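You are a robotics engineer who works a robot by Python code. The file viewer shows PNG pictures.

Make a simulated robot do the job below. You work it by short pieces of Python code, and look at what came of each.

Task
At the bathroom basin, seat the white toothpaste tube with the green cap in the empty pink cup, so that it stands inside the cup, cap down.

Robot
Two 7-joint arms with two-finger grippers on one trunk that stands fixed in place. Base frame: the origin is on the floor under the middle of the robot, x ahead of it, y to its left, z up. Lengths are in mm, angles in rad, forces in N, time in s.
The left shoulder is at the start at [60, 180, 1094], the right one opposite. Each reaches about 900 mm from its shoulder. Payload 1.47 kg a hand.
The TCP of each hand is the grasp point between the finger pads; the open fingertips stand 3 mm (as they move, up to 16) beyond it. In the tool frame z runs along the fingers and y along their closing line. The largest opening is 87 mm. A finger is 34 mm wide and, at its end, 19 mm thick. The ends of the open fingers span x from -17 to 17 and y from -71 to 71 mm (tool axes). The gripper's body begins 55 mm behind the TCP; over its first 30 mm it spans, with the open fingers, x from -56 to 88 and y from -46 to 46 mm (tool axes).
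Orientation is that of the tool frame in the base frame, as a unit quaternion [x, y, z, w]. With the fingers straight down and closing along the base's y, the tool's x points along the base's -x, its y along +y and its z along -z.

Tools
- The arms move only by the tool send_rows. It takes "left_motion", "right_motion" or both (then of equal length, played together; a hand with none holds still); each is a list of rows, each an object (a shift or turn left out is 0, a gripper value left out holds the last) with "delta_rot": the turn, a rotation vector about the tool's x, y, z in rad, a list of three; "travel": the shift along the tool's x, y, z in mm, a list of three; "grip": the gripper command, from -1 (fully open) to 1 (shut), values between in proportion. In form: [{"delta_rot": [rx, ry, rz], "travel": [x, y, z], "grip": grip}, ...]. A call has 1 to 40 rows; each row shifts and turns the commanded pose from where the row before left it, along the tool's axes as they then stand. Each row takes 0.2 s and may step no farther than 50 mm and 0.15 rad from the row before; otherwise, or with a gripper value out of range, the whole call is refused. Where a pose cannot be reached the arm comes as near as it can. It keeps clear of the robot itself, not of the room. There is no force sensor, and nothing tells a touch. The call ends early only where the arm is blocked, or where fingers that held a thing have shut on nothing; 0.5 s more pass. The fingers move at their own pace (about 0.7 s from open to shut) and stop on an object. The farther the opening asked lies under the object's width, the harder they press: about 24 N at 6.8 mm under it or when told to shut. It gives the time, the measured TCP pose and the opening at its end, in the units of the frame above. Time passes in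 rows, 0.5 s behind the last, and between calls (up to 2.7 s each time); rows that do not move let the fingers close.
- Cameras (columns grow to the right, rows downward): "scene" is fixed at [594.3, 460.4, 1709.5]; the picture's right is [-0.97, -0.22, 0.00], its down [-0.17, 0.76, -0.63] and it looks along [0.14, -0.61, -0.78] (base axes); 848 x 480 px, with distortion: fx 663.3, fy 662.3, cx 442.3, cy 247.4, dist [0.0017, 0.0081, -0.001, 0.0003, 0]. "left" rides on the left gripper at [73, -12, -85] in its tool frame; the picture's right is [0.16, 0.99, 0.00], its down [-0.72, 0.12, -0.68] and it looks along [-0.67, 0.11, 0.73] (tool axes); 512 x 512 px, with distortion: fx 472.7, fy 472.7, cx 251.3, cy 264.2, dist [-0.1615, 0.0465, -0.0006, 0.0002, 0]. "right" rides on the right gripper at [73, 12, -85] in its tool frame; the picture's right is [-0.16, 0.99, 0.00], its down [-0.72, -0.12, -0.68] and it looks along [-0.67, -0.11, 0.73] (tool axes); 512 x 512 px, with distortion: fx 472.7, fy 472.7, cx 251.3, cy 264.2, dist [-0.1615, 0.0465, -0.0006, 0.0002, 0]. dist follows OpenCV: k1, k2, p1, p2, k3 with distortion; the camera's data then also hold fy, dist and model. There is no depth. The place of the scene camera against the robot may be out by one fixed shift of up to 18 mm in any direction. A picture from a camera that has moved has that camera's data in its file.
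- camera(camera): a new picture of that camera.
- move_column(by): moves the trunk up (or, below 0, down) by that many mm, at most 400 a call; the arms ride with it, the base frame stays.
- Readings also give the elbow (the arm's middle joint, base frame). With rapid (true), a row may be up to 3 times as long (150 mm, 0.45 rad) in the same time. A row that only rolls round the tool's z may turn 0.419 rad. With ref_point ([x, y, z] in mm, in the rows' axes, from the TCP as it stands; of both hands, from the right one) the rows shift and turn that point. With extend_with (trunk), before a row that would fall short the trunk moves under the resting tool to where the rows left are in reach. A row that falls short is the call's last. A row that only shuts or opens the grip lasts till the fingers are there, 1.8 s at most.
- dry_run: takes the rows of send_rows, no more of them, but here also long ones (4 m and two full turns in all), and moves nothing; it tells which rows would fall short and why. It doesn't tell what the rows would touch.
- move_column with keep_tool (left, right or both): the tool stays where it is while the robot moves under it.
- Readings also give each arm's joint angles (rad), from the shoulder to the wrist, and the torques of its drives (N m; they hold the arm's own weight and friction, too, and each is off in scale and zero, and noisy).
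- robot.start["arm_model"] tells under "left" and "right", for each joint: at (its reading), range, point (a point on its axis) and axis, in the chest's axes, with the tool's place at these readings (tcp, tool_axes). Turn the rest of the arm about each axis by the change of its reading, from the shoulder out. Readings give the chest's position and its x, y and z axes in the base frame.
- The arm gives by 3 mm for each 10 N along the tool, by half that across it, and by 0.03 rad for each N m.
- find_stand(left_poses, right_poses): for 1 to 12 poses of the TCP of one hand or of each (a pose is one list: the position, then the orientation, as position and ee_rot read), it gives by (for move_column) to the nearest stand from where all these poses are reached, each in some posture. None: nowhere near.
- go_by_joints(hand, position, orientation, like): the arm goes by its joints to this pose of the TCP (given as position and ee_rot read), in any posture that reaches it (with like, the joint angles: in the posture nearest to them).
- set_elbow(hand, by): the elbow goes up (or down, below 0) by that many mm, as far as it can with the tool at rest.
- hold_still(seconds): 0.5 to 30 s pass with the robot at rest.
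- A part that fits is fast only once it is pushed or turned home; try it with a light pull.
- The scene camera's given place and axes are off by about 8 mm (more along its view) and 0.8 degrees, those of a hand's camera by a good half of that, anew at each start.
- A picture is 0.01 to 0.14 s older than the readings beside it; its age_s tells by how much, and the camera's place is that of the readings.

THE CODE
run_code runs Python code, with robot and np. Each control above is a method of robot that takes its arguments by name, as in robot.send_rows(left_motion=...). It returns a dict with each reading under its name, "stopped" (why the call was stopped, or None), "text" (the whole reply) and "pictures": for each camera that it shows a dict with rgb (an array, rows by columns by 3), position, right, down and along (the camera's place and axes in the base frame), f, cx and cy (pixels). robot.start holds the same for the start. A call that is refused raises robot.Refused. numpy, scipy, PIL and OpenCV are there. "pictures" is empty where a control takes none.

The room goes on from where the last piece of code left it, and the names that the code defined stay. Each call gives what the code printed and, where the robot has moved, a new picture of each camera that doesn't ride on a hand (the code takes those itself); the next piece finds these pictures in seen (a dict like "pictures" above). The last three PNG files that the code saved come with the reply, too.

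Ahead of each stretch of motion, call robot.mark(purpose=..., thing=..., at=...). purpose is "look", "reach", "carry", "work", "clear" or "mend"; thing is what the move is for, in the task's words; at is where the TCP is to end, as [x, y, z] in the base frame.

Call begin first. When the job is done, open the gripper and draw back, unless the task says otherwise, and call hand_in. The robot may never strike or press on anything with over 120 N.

Request:
begin()

```text
The code runs in /workdir/runs/start0.
clock: 0.0
left_position: [433.7, 169.1, 1280.0]
left_ee_rot: [0.0, 1.0, 0.0, 0.001]
left_grip_width: 86.9
left_joint angles: [-0.293, 0.065, 0.07, 1.646, -0.33, 1.562, 0.387]
left_joint torques: [-4.53, -8.19, 3.06, -7.23, 0.06, -0.03, 0.01]
left_elbow: [115.7, 284.6, 1438.8]
right_position: [520.7, -216.1, 1289.2]
right_ee_rot: [0.0, 1.0, 0.0, 0.0]
right_grip_width: 86.7
right_joint angles: [-0.26, 0.278, -0.065, 1.297, -0.326, 1.635, 0.187]
right_joint torques: [-5.03, -11.68, 3.9, -5.54, -0.04, 0.06, -0.14]
right_elbow: [191.6, -265.8, 1422.2]
trunk travel left (down, up): [-93.0, 137.0]
chest position: [30.2, 0.7, 1094.4]
chest axes: [[1.0, 0.0, 0.0], [0.0, 1.0, 0.0], [0.0, 0.0, 1.0]]
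at 0 s; pictures: scene
```

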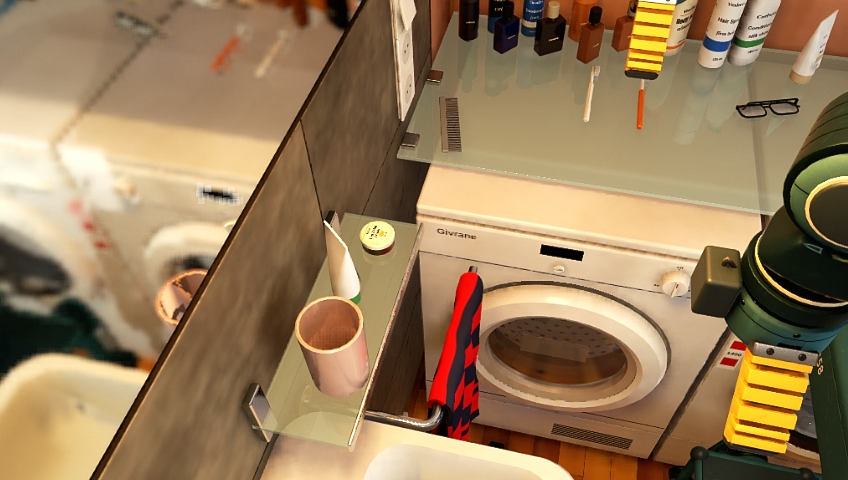

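```python
from PIL import Image
import cv2
print(robot.start.keys())
print(robot.start['arm_model'])
P={}
for c in ['scene','left','right']:
    r=robot.camera(camera=c)
    P[c]=r['pictures'][c]
    print({k:v for k,v in P[c].items() if k!='rgb'})
im=Image.fromarray(P['scene']['rgb']); im.crop((230,180,470,460)).resize((960,1120),Image.LANCZOS).save('s.png')
for c in ['left','right']:
    Image.fromarray(P[c]['rgb']).resize((1024,1024),Image.LANCZOS).save(c+'.png')
```

```text
dict_keys(['stopped', 'text', 'clock', 'left_position', 'left_ee_rot', 'left_grip_width', 'left_joint angles', 'left_joint torques', 'left_elbow', 'right_position', 'right_ee_rot', 'right_grip_width', 'right_joint angles', 'right_joint torques', 'right_elbow', 'trunk travel left (down, up)', 'chest position', 'chest axes', 'pictures', 'arm_model'])
{'left': {'at': [-0.29391, 0.06405, 0.06929, 1.64602, -0.33074, 1.56137, 0.38799], 'range': [[-2.25147, 2.25147], [-1.46608, 2.05949], [-2.56563, 2.56563], [0.03491, 2.56563], [-2.86234, 2.86234], [-2.00713, 2.00713], [-3.00197, 3.00197]], 'point': [[30.0, 122.9, -155.6], [30.0, 179.7, 0.0], [36.7, 215.2, 103.1], [87.3, 284.6, 345.9], [191.7, 255.1, 380.3], [403.2, 168.6, 378.2], [403.2, 168.6, 308.2]], 'axis': [[0.0, 0.3429, 0.9394], [0.2897, 0.8991, -0.3282], [-0.0613, -0.3248, -0.9438], [0.355, 0.8766, -0.3247], [-0.9256, 0.3784, 0.0094], [0.3784, 0.9257, 0.0], [0.0, 0.0, 1.0]], 'slides': [False, False, False, False, False, False, False], 'tcp': [403.2, 168.6, 185.8], 'tool_axes': [[-1.0, 0.0, 0.0], [0.0, 1.0, 0.0], [0.0, 0.0, -1.0]]}, 'right': {'at': [-0.25953, 0.27698, -0.0644, 1.29661, -0.32585, 1.63607, 0.18658], 'range': [[-2.25147, 2.25147], [-1.46608, 2.05949], [-2.56563, 2.56563], [0.03491, 2.56563], [-2.86234, 2.86234], [-2.00713, 2.00713],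 [-3.00197, 3.00197]], 'point': [[30.0, -122.9, -155.6], [30.0, -179.7, 0.0], [58.9, -208.5, 101.3], [161.7, -265.8, 330.4], [267.0, -258.1, 372.9], [491.1, -215.8, 387.8], [491.1, -215.8, 317.8]], 'axis': [[0.0, 0.3429, -0.9394], [-0.2566, 0.9079, 0.3314], [0.2643, -0.2639, 0.9276], [-0.1963, 0.927, 0.3197], [0.9806, 0.1852, 0.0652], [-0.1856, 0.9826, 0.0002], [0.0, 0.0002, -1.0]], 'slides': [False, False, False, False, False, False, False], 'tcp': [491.1, -215.7, 195.4], 'tool_axes': [[-1.0, 0.0, 0.0], [0.0, 1.0, 0.0002], [0.0, 0.0002, -1.0]]}}
{'position': array([ 594.3,  460.4, 1709.5]), 'right': array([-0.9746, -0.2238,  0.    ]), 'down': array([-0.1738,  0.7568, -0.6301]), 'along': array([ 0.141 , -0.6141, -0.7765]), 'f': 663.3, 'cx': 442.3, 'cy': 247.4, 'fy': 662.3, 'dist': array([ 0.0017,  0.0081, -0.001 ,  0.0003,  0.    ]), 'model': 'radial', 'age_s': 0.106}
{'position': array([ 358.5,  157.7, 1365.7]), 'right': array([-1.584e-01,  9.873e-01, -8.000e-04]), 'down': array([0.7234, 0.1166, 0.6804]), 'along': array([ 0.672 ,  0.1073, -0.7328]), 'f': 472.7, 'cx': 251.3, 'cy': 264.2, 'fy': 472.7, 'dist': array([-0.1615,  0.0465, -0.0006,  0.0002,  0.    ]), 'model': 'radial', 'age_s': 0.05}
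{'position': array([ 447.4, -203.9, 1374.3]), 'right': array([ 1.583e-01,  9.874e-01, -8.000e-04]), 'down': array([ 0.7237, -0.1154,  0.6804]), 'along': array([ 0.6718, -0.1083, -0.7328]), 'f': 472.7, 'cx': 251.3, 'cy': 264.2, 'fy': 472.7, 'dist': array([-0.1615,  0.0465, -0.0006,  0.0002,  0.    ]), 'model': 'radial', 'age_s': 0.028}
at 0 s; pictures: s.png, left.png, right.png
```

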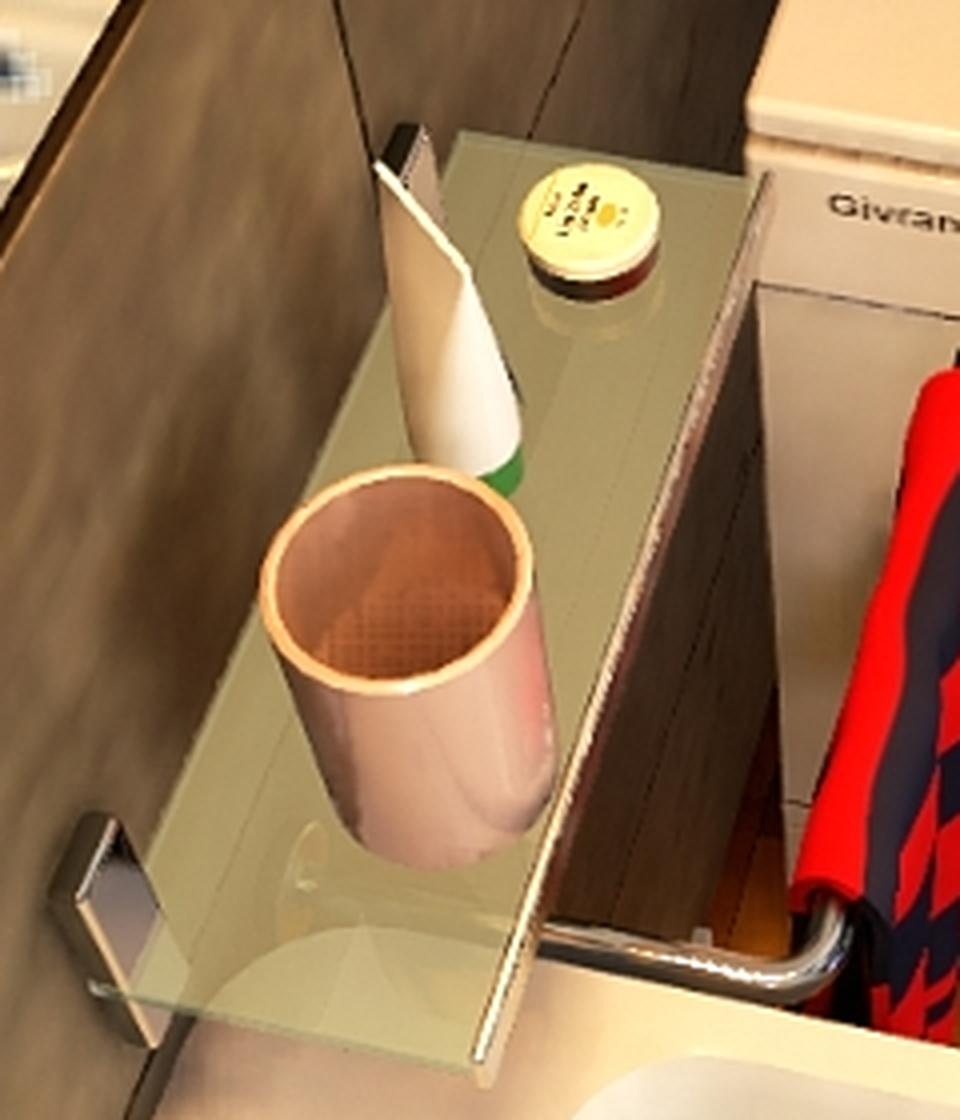

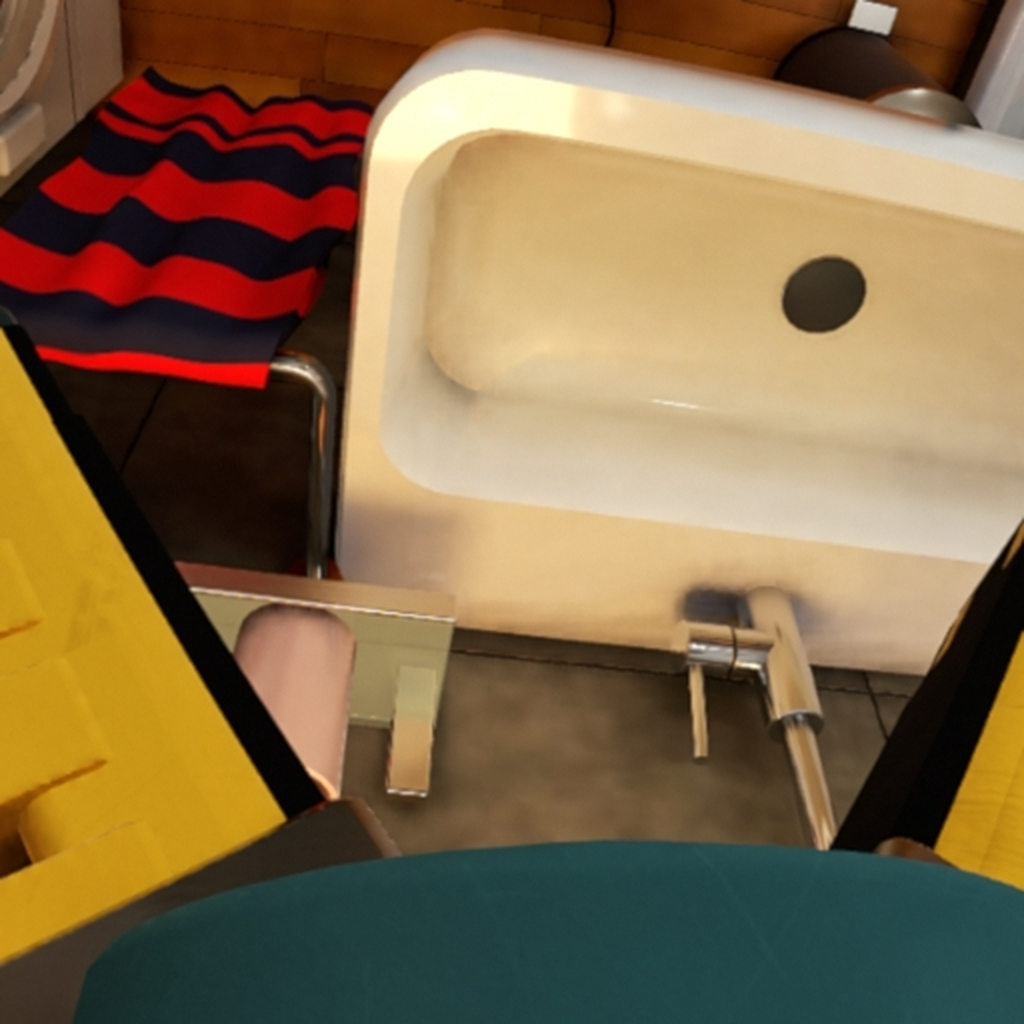

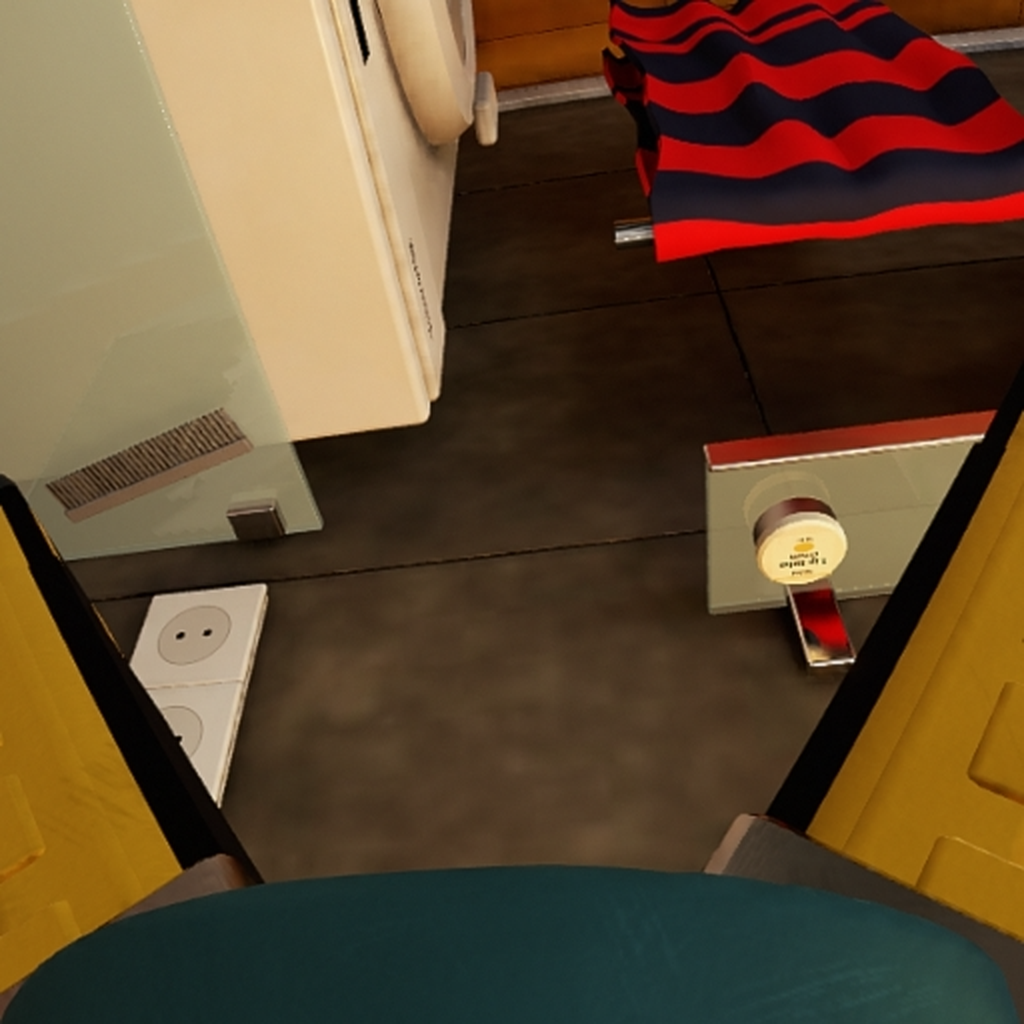

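```python
from scipy.spatial.transform import Rotation as Rot
def K(p): return np.array([[p['f'],0,p['cx']],[0,p.get('fy',p['f']),p['cy']],[0,0,1.]])
def Rc(p): return np.array([p['right'],p['down'],p['along']],float)
def ray(p,uv):
    n=cv2.undistortPointsIter(np.array([[uv]],float),K(p),np.array(p['dist'],float),None,None,(3,100,1e-9))[0,0]
    d=Rc(p).T@np.array([n[0],n[1],1]); return np.array(p['position'],float),d/np.linalg.norm(d)
def proj(p,X):
    X=np.atleast_2d(np.array(X,float)); Xc=(X-p['position'])@Rc(p).T
    return cv2.projectPoints(Xc,np.zeros(3),np.zeros(3),K(p),np.array(p['dist'],float))[0][:,0]
def tri(*obs):
    A=np.zeros((3,3));b=np.zeros(3);rs=[]
    for p,uv in obs:
        o,d=ray(p,uv);M=np.eye(3)-np.outer(d,d);A+=M;b+=M@o;rs.append((o,M))
    X=np.linalg.solve(A,b);return X.round(1),[round(float(np.linalg.norm(M@(X-o))),1) for o,M in rs]
def onz(p,uv,z):
    o,d=ray(p,uv);return (o+d*(z-o[2])/d[2]).round(1)
S=lambda x,y:(230+(x+.5)/4-.5,180+(y+.5)/4-.5)
H=lambda x,y:((x+.5)/2-.5,(y+.5)/2-.5)
s,l,r=P['scene'],P['left'],P['right']
print('balm',tri((s,S(589,220)),(r,H(801,549))))
print('front right top',tri((s,S(767,175)),(r,H(710,468))))
print('back right',tri((s,S(461,131)),(r,H(709,613))))
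print('bracket R top corner',tri((s,S(423,125)),(r,H(809,664))))
print('front left top',tri((s,S(478,1062)),(l,H(453,620))))
print('bracket L top',tri((s,S(78,899)),(l,H(426,793))),tri((s,S(115,820)),(l,H(388,790))))
print('washer shelf corner',tri((s,(397,157)),(r,H(322,528))))
print('right tcp',proj(s,robot.start['right_position']),'left tcp',proj(s,robot.start['left_position']))
Image.fromarray(s['rgb']).resize((1696,960),Image.LANCZOS).save('s.png')
```

```text
balm (array([ 817.7,  -98.5, 1009.4]), [3.7, 3.7])
front right top (array([ 766.3, -145.3,  993.8]), [3.5, 3.5])
back right (array([ 882.4, -145.9,  989.9]), [4.8, 4.8])
bracket R top corner (array([ 873.2,  -98.5, 1045. ]), [3.7, 3.7])
front left top (array([ 761.4,  196.4, 1004.6]), [3.7, 3.7])
bracket L top (array([ 868.2,  194.7, 1053.8]), [4.1, 4.1]) (array([ 867.2,  171.2, 1054.9]), [4.0, 4.0])
washer shelf corner (array([ 882.2, -404.8,  867. ]), [7.3, 7.3])
right tcp [[644.98483595  34.75433449]] left tcp [[742.85980211 352.92458198]]
at 0 s; pictures: s.png
```

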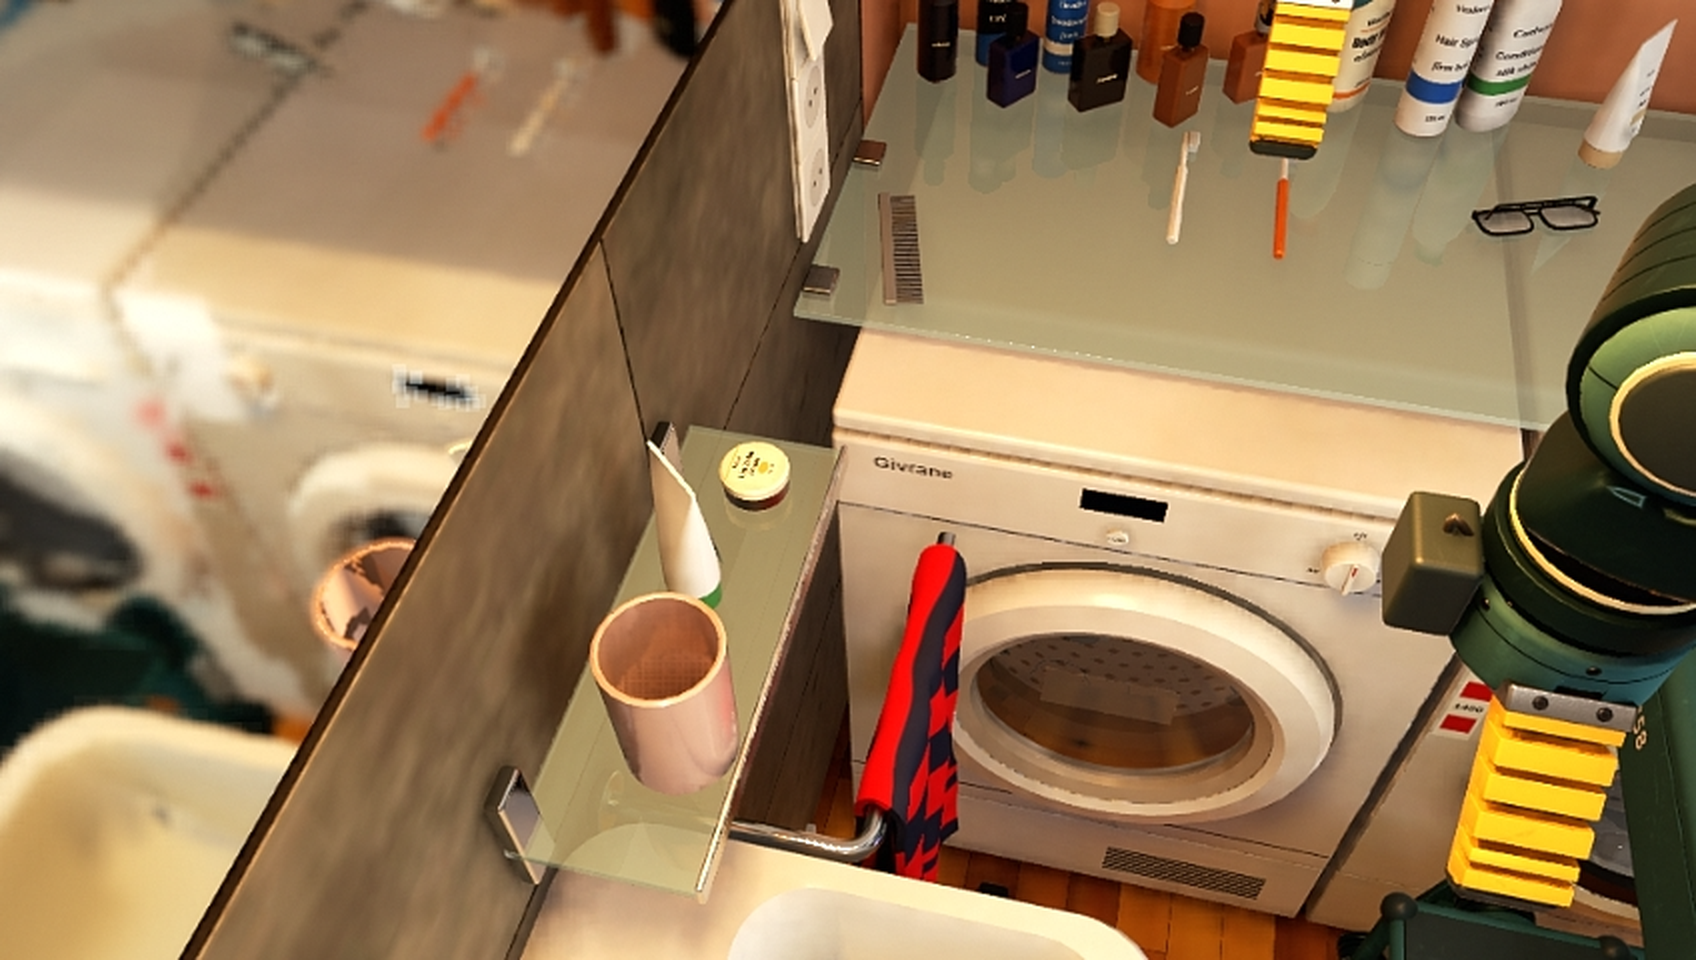

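```python
im.crop((290,205,400,410)).resize((880,1640),Image.BICUBIC).save('s.png')
for z in [1080,1090,1100,1110]:
    pts=[onz(s,S(*q),z) for q in [(261,590),(534,560),(410,464),(385,694)]]
    print(z,pts,onz(s,S(398,579),z))
print('cup bottom',onz(s,S(430,868),995),onz(s,S(557,780),995))
print('cap',onz(s,S(522,470),995),onz(s,S(505,497),995))
for z in [1100,1120,1130,1140,1150,1160]:
    a,b=onz(s,S(378,165),z),onz(s,S(468,270),z);print(z,a,b,(a+b)/2,np.linalg.norm(a-b))
```

```text
1080 [array([ 843.,  111., 1080.]), array([ 771.9,   84.4, 1080. ]), array([ 816.5,   61. , 1080. ]), array([ 798.4,  134.6, 1080. ])] [ 807.   99. 1080.]
1090 [array([ 839. ,  116.5, 1090. ]), array([ 769. ,   90.4, 1090. ]), array([ 812.9,   67.4, 1090. ]), array([ 795.1,  139.8, 1090. ])] [ 803.6  104.7 1090. ]
1100 [array([ 835.1,  122.1, 1100. ]), array([ 766.2,   96.4, 1100. ]), array([ 809.4,   73.7, 1100. ]), array([ 791.9,  145. , 1100. ])] [ 800.2  110.5 1100. ]
1110 [array([ 831.1,  127.6, 1110. ]), array([ 763.4,  102.4, 1110. ]), array([ 805.9,   80. , 1110. ]), array([ 788.7,  150.2, 1110. ])] [ 796.9  116.2 1110. ]
cup bottom [793.8 143.1 995. ] [765.9 107.1 995. ]
cap [810.    1.2 995. ] [812.2  12.6 995. ]
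1100 [ 855.2  -30.  1100. ] [ 815.5    3.3 1100. ] [ 835.35  -13.35 1100.  ] 51.816792644856
1120 [ 846.6  -13.9 1120. ] [ 808.2   18.3 1120. ] [ 827.4    2.2 1120. ] 50.11387033546699
1130 [ 842.4   -5.9 1130. ] [ 804.6   25.8 1130. ] [ 823.5     9.95 1130.  ] 49.332849096722526
1140 [ 838.1    2.2 1140. ] [ 800.9   33.3 1140. ] [ 819.5    17.75 1140.  ] 48.48762728779377
1150 [ 833.8   10.2 1150. ] [ 797.3   40.8 1150. ] [ 815.55   25.5  1150.  ] 47.629927566604586
1160 [ 829.5   18.3 1160. ] [ 793.7   48.3 1160. ] [ 811.6   33.3 1160. ] 46.70802928833539
at 0 s; pictures: s.png
```

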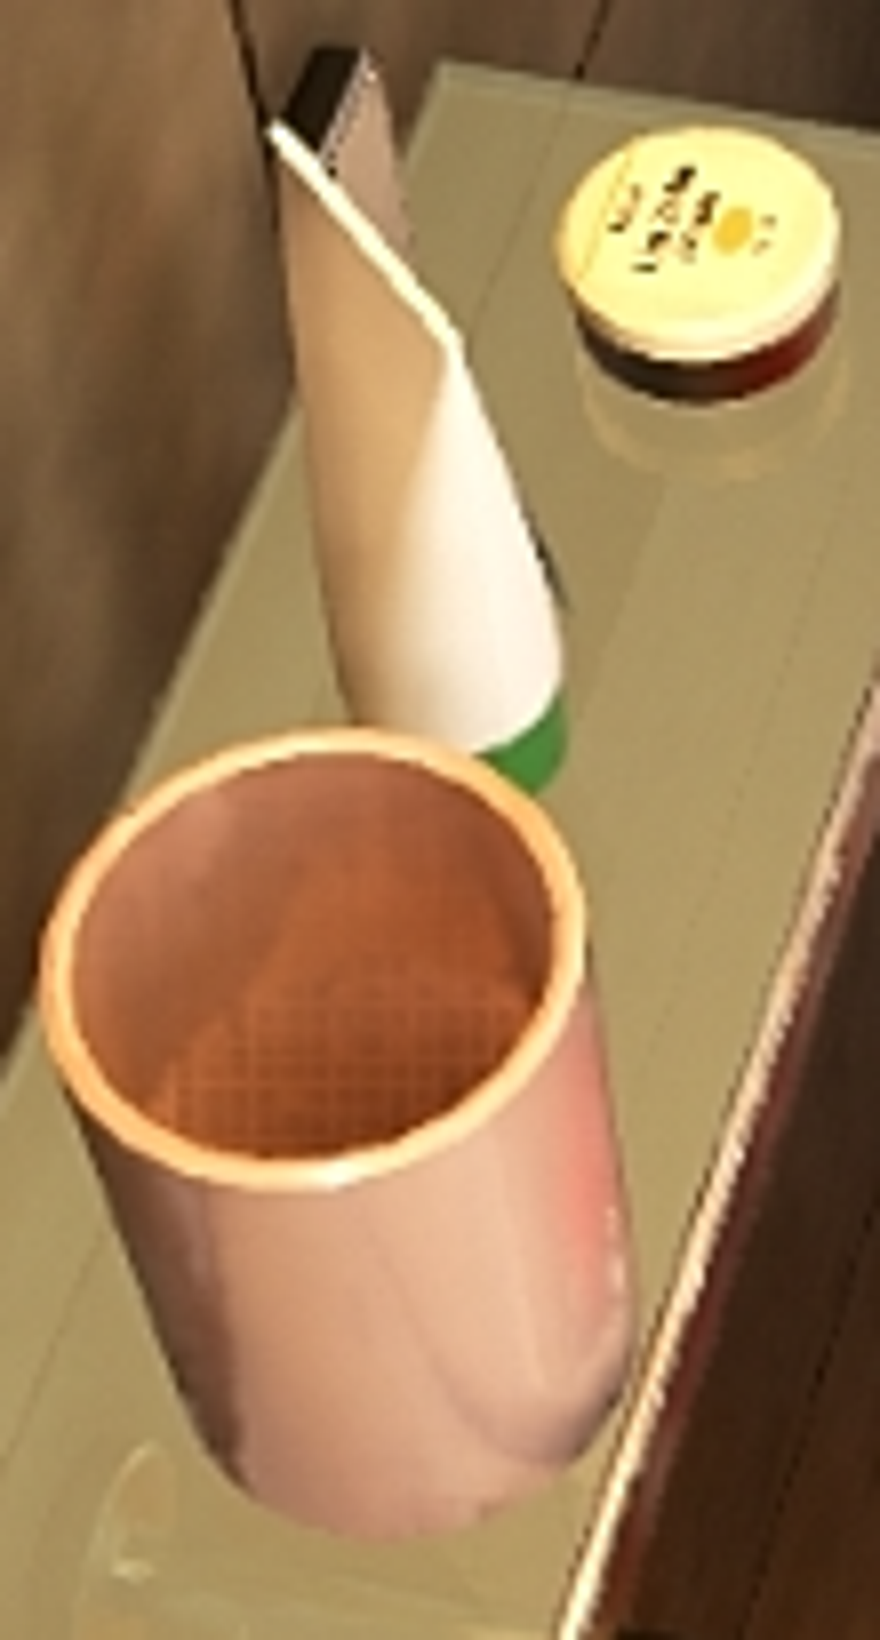

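```python
def ony(p,uv,y):
    o,d=ray(p,uv);return (o+d*(y-o[1])/d[1]).round(1)
def onx(p,uv,x):
    o,d=ray(p,uv);return (o+d*(x-o[0])/d[0]).round(1)
print('mirror edge',[onx(s,q,876) for q in [(301,119),(95,478),(365,3)]])
T0=np.array(robot.start['left_position']);R0=Rot.from_quat(robot.start['left_ee_rot']).as_matrix()
sc=5;x0,y0=670,150
big=np.array(im.crop((x0,y0,848,480)).resize(((848-x0)*sc,(480-y0)*sc),Image.BICUBIC))
def draw(big,p,X,x0,y0,sc,col,closed=True):
    uv=(proj(p,X)-[x0,y0]+.5)*sc-.5
    cv2.polylines(big,[np.round(uv).astype(np.int32)],closed,col,1,cv2.LINE_AA)
th=np.linspace(0,2*np.pi,60)
for z in [-55,-85,-122]:
    draw(big,s,T0+np.c_[42*np.cos(th),42*np.sin(th),z+0*th]@R0.T,x0,y0,sc,(0,255,255))
for sg in [1,-1]:
    draw(big,s,T0+np.array([[17,sg*43.5,3],[-17,sg*43.5,3],[-17,sg*62,3],[17,sg*62,3]])@R0.T,x0,y0,sc,(255,0,255))
Image.fromarray(big).save('s.png')
im.crop((140,200,260,340)).resize((960,1120),Image.BICUBIC).save('m.png')
im.crop((600,0,700,100)).resize((800,800),Image.BICUBIC).save('r.png')
```

```text
mirror edge [array([ 876. ,  -65.1, 1227.1]), array([ 876. ,  349. , 1234.3]), array([ 876. , -306.2, 1228.1])]
at 0 s; pictures: s.png, m.png, r.png
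```

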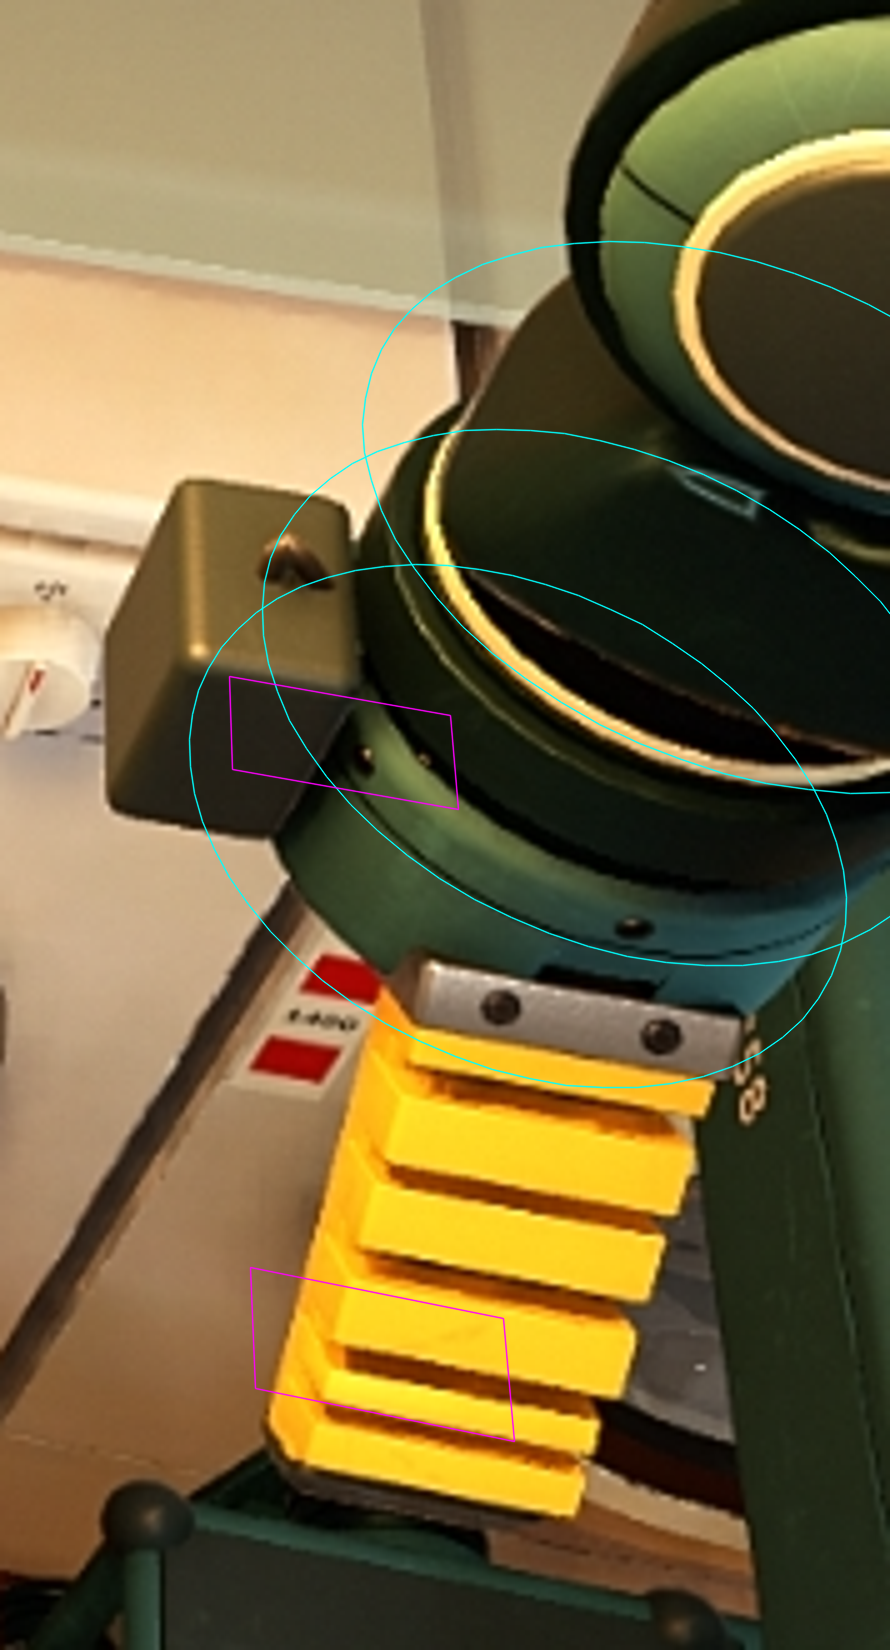

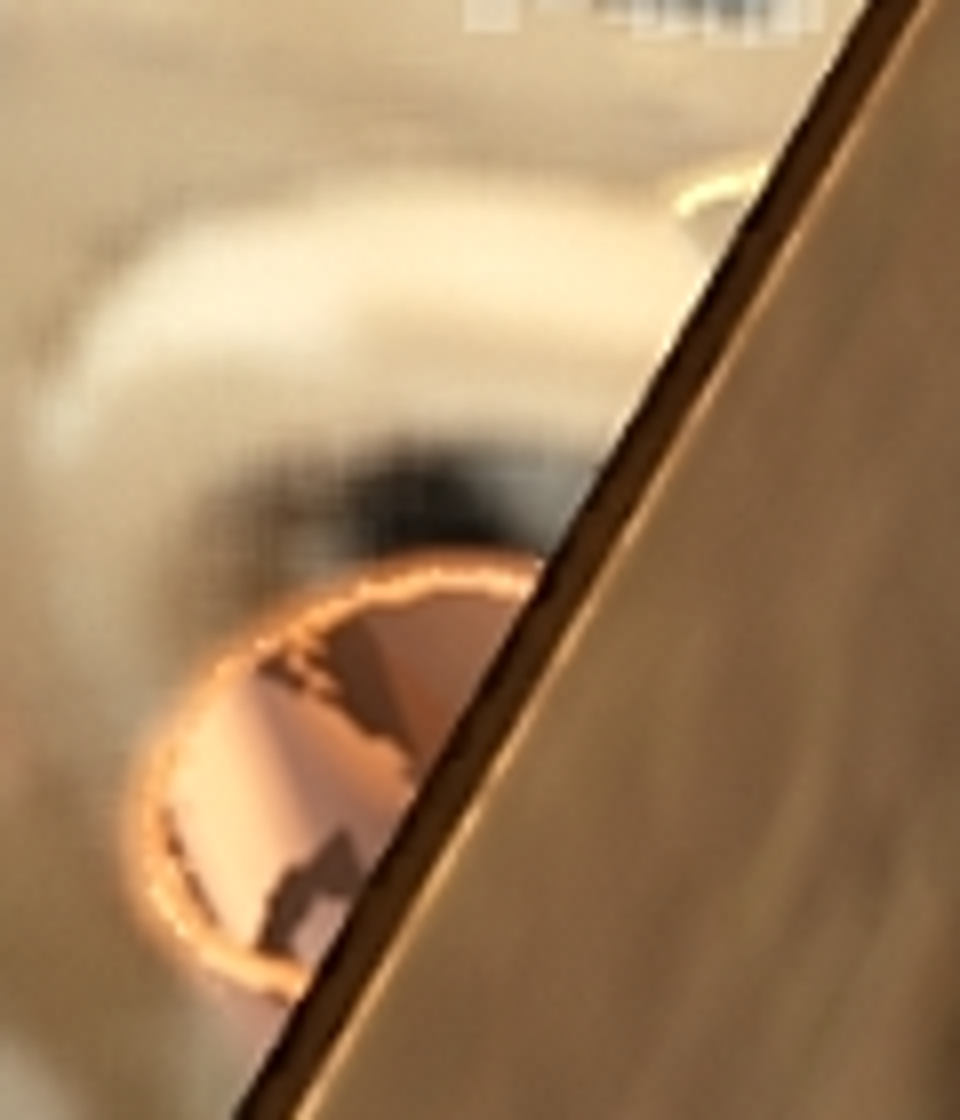

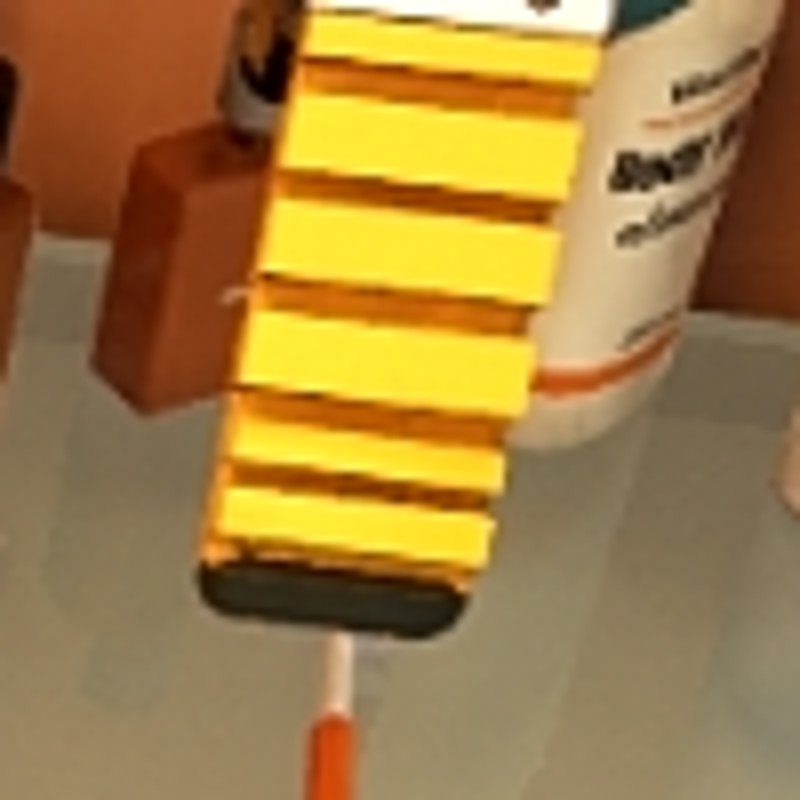

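```python
from scipy.spatial.transform import Slerp
def ori(yaw,p):
    yaw,p=np.radians([yaw,p]);u=np.array([np.cos(yaw),np.sin(yaw),0]);v=np.array([-np.sin(yaw),np.cos(yaw),0])
    z=u*np.cos(p)-np.array([0,0,1])*np.sin(p);return Rot.from_matrix(np.c_[np.cross(v,z),v,z])
def rows_from(p0,r0,poses,grips=None):
    rows=[];p=np.array(p0,float);r=r0
    for i,(q,rq) in enumerate(poses):
        row={'travel':r.inv().apply(np.array(q)-p).tolist(),'delta_rot':(r.inv()*rq).as_rotvec().tolist()}
        if grips is not None and grips[i] is not None: row['grip']=float(grips[i])
        rows.append(row);p=np.array(q,float);r=rq
    return rows
ease=lambda n:(lambda t:t*t*(3-2*t))(np.arange(1,n+1)/n)
def bez(pts,t):
    pts=[np.array(q,float) for q in pts]
    while len(pts)>1: pts=[a*(1-t)+b*t for a,b in zip(pts,pts[1:])]
    return pts[0]
r0=Rot.from_quat(robot.start['left_ee_rot'])
for p in [45,40,35]:
    R=ori(-40,p)
    way=[(733,87,1150),(833,3,1114),(831,5,1160),(822,20,1235),(807,110,1240),(807,110,1120)]
    print(p,robot.dry_run(left_motion=rows_from(T0,r0,[(w,R) for w in way]))['text'])
    print(robot.find_stand(left_poses=[list(w)+R.as_quat().tolist() for w in way])['text'])
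```

```text
45 left hand would fall short: row 4, 5 (row 4: the arm is stretched; short by 49.0 mm and 0.0 rad; another posture of the arm reaches the last pose; with extend_with the robot looks for a place from which the rows are in reach)
by: None
40 every row is in reach
by: None
35 every row is in reach
by: 100.0
at 0 s; pictures: scene
```

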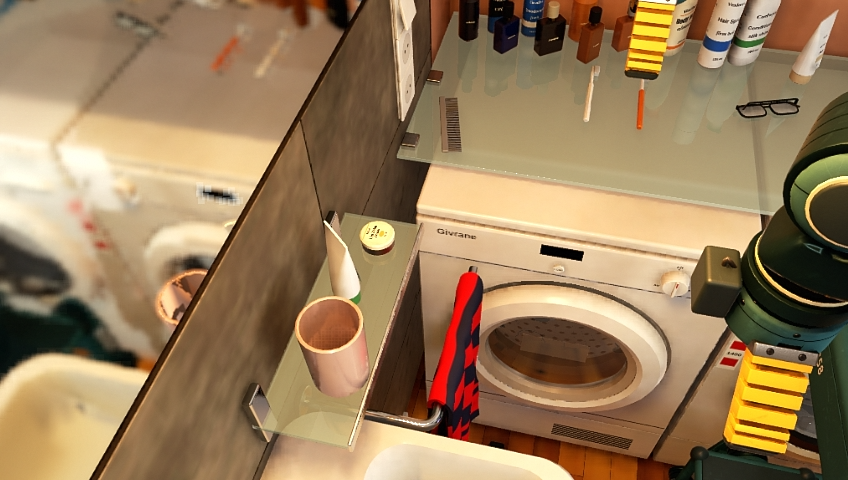

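```python
RG=ori(-40,35);A=np.array([718,99,1160.])
ts=ease(14);sl=Slerp([0,1],Rot.concatenate([r0,RG]))
poses=[(bez([T0,(625,172,1200),A],t),sl(t)) for t in ts]
rows=rows_from(T0,r0,poses,[-1+1.2*t for t in ts])
print(max(np.linalg.norm(q['travel']) for q in rows),max(np.linalg.norm(q['delta_rot']) for q in rows))
d=robot.dry_run(left_motion=rows);print(d['text'])
if 'every row' in d['text']:
    robot.mark(purpose='reach',thing='white toothpaste tube with the green cap',at=A.tolist())
    st=robot.send_rows(left_motion=rows);print(st['text'])
    cmd=(A,RG);stA=st
    lA=robot.camera(camera='left')['pictures']['left'];sA=robot.camera(camera='scene')['pictures']['scene']
    Image.fromarray(lA['rgb']).resize((1024,1024),Image.LANCZOS).save('left.png')
    Image.fromarray(sA['rgb']).crop((280,170,680,470)).resize((1600,1200),Image.BICUBIC).save('s.png')
```

```text
35.21509980073488 0.12441225366714158
every row is in reach
clock: 3.2
left_position: [716.6, 97.3, 1160.1]
left_ee_rot: [0.303, 0.835, -0.157, 0.432]
left_grip_width: 37.3
left_joint angles: [0.216, 0.585, 0.44, 1.491, 0.049, 0.386, -0.799]
left_joint torques: [-7.77, -18.97, 5.72, -6.67, 0.38, -0.86, -0.04]
left_elbow: [285.7, 307.1, 1350.5]
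right_position: [520.6, -216.3, 1289.2]
right_ee_rot: [0.0, 1.0, 0.0, 0.0]
right_grip_width: 86.7
right_joint angles: [-0.26, 0.278, -0.065, 1.297, -0.326, 1.635, 0.187]
right_joint torques: [-5.14, -11.41, 3.73, -5.6, -0.04, 0.07, -0.14]
right_elbow: [191.6, -265.8, 1422.2]
left joints allow a turn about the tool's z of: [2.967, -4.538]
trunk travel left (down, up): [-93.0, 137.0]
chest position: [30.1, 0.6, 1094.4]
chest axes: [[1.0, 0.0, 0.0001], [0.0, 1.0, 0.0001], [-0.0001, -0.0001, 1.0]]
at 3 s; pictures: scene, left.png, s.png
```

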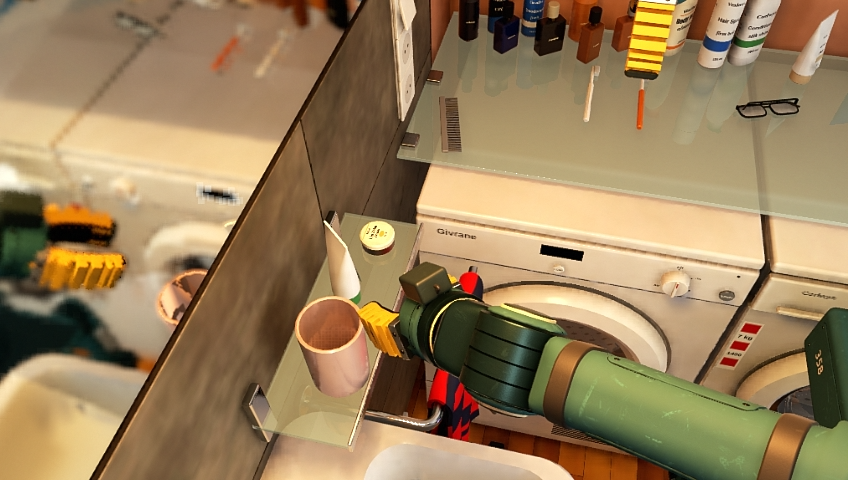

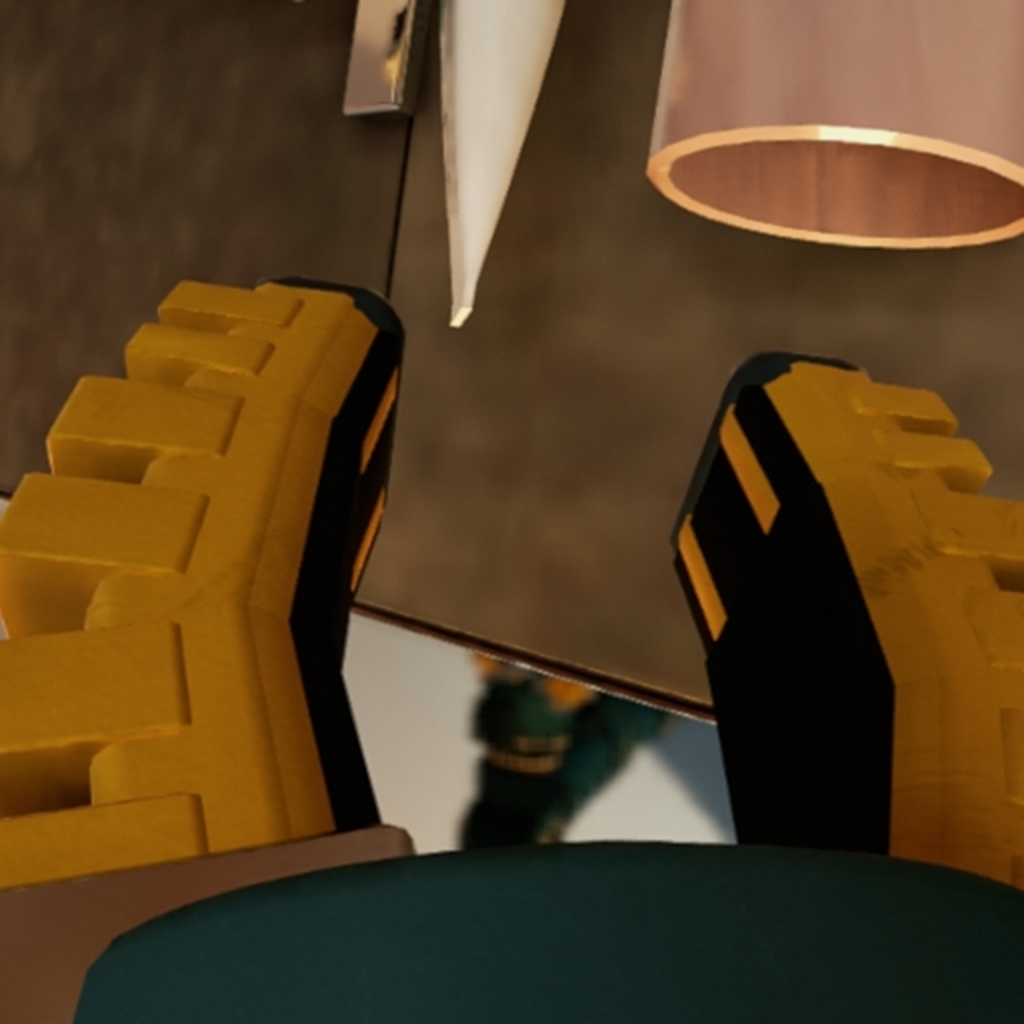

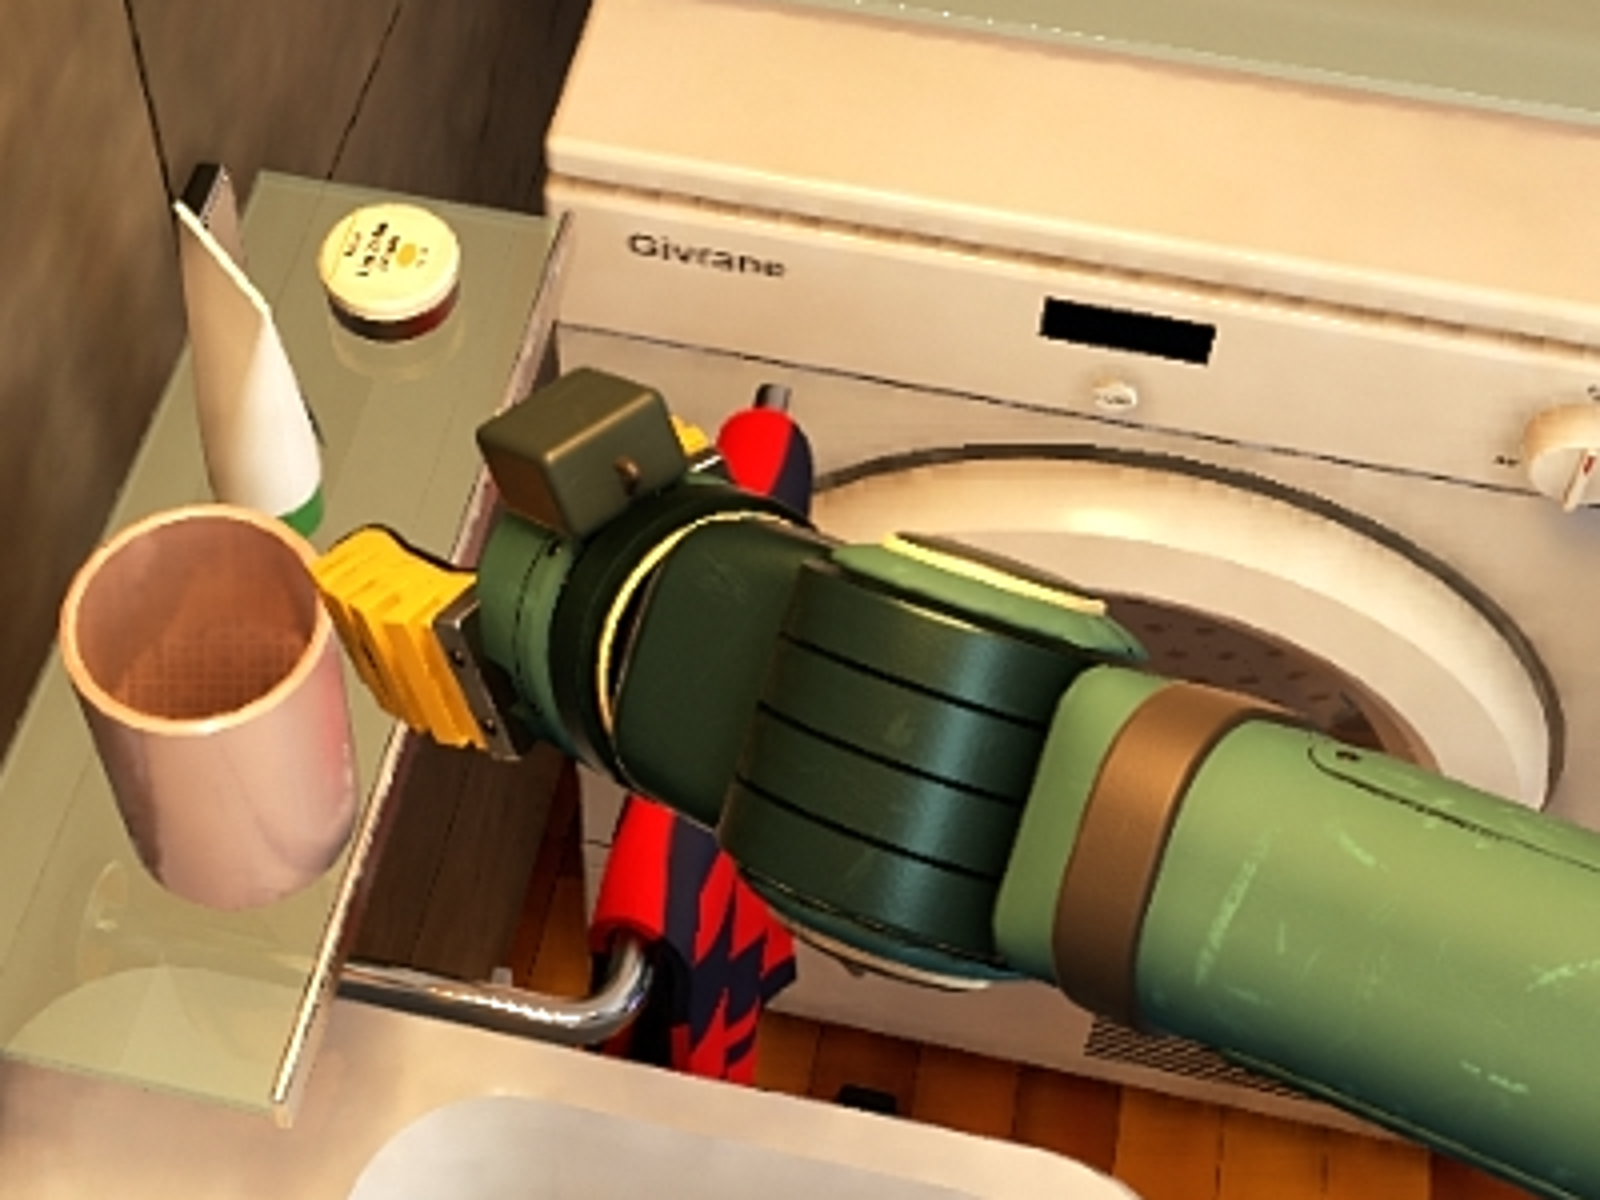

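```python
def zoom(p,box,sc,name,step=10):
    x0,y0,x1,y1=box
    b=np.array(Image.fromarray(p['rgb']).crop(box).resize(((x1-x0)*sc,(y1-y0)*sc),Image.BICUBIC))
    for x in range((x0//step+1)*step,x1,step):
        X=int((x-x0+.5)*sc);cv2.putText(b,str(x),(X-12,12),0,.4,(0,255,255),1)
        for y in range((y0//step+1)*step,y1,step):
            Y=int((y-y0+.5)*sc);cv2.circle(b,(X,Y),1,(0,255,255),-1)
    for y in range((y0//step+1)*step,y1,step): cv2.putText(b,str(y),(0,int((y-y0+.5)*sc)+4),0,.4,(0,255,255),1)
    Image.fromarray(b).save(name)
print('crimp far',tri((s,S(378,165)),(lA,H(456,325))))
print('crimp near',tri((s,S(467,269)),(lA,H(467,309))))
print('bracket',tri((s,S(423,125)),(lA,H(345,109))),tri((r,H(809,664)),(lA,H(345,109))))
print(lA['position'])
zoom(lA,(120,20,260,190),8,'a.png')
zoom(s,(315,200,375,260),16,'b.png',5)
zoom(r,(340,210,450,345),8,'c.png')
```

```text
crimp far (array([ 843.3,  -10. , 1126.7]), [1.4, 1.4])
crimp near (array([ 805.8,   21.8, 1126.5]), [1.2, 1.2])
bracket (array([ 867.8,  -92.6, 1048.9]), [1.1, 1.1]) (array([ 874.5, -100.5, 1047.1]), [0.8, 0.8])
[ 623.3  160.4 1149.5]
at 3 s; pictures: a.png, b.png, c.png
```

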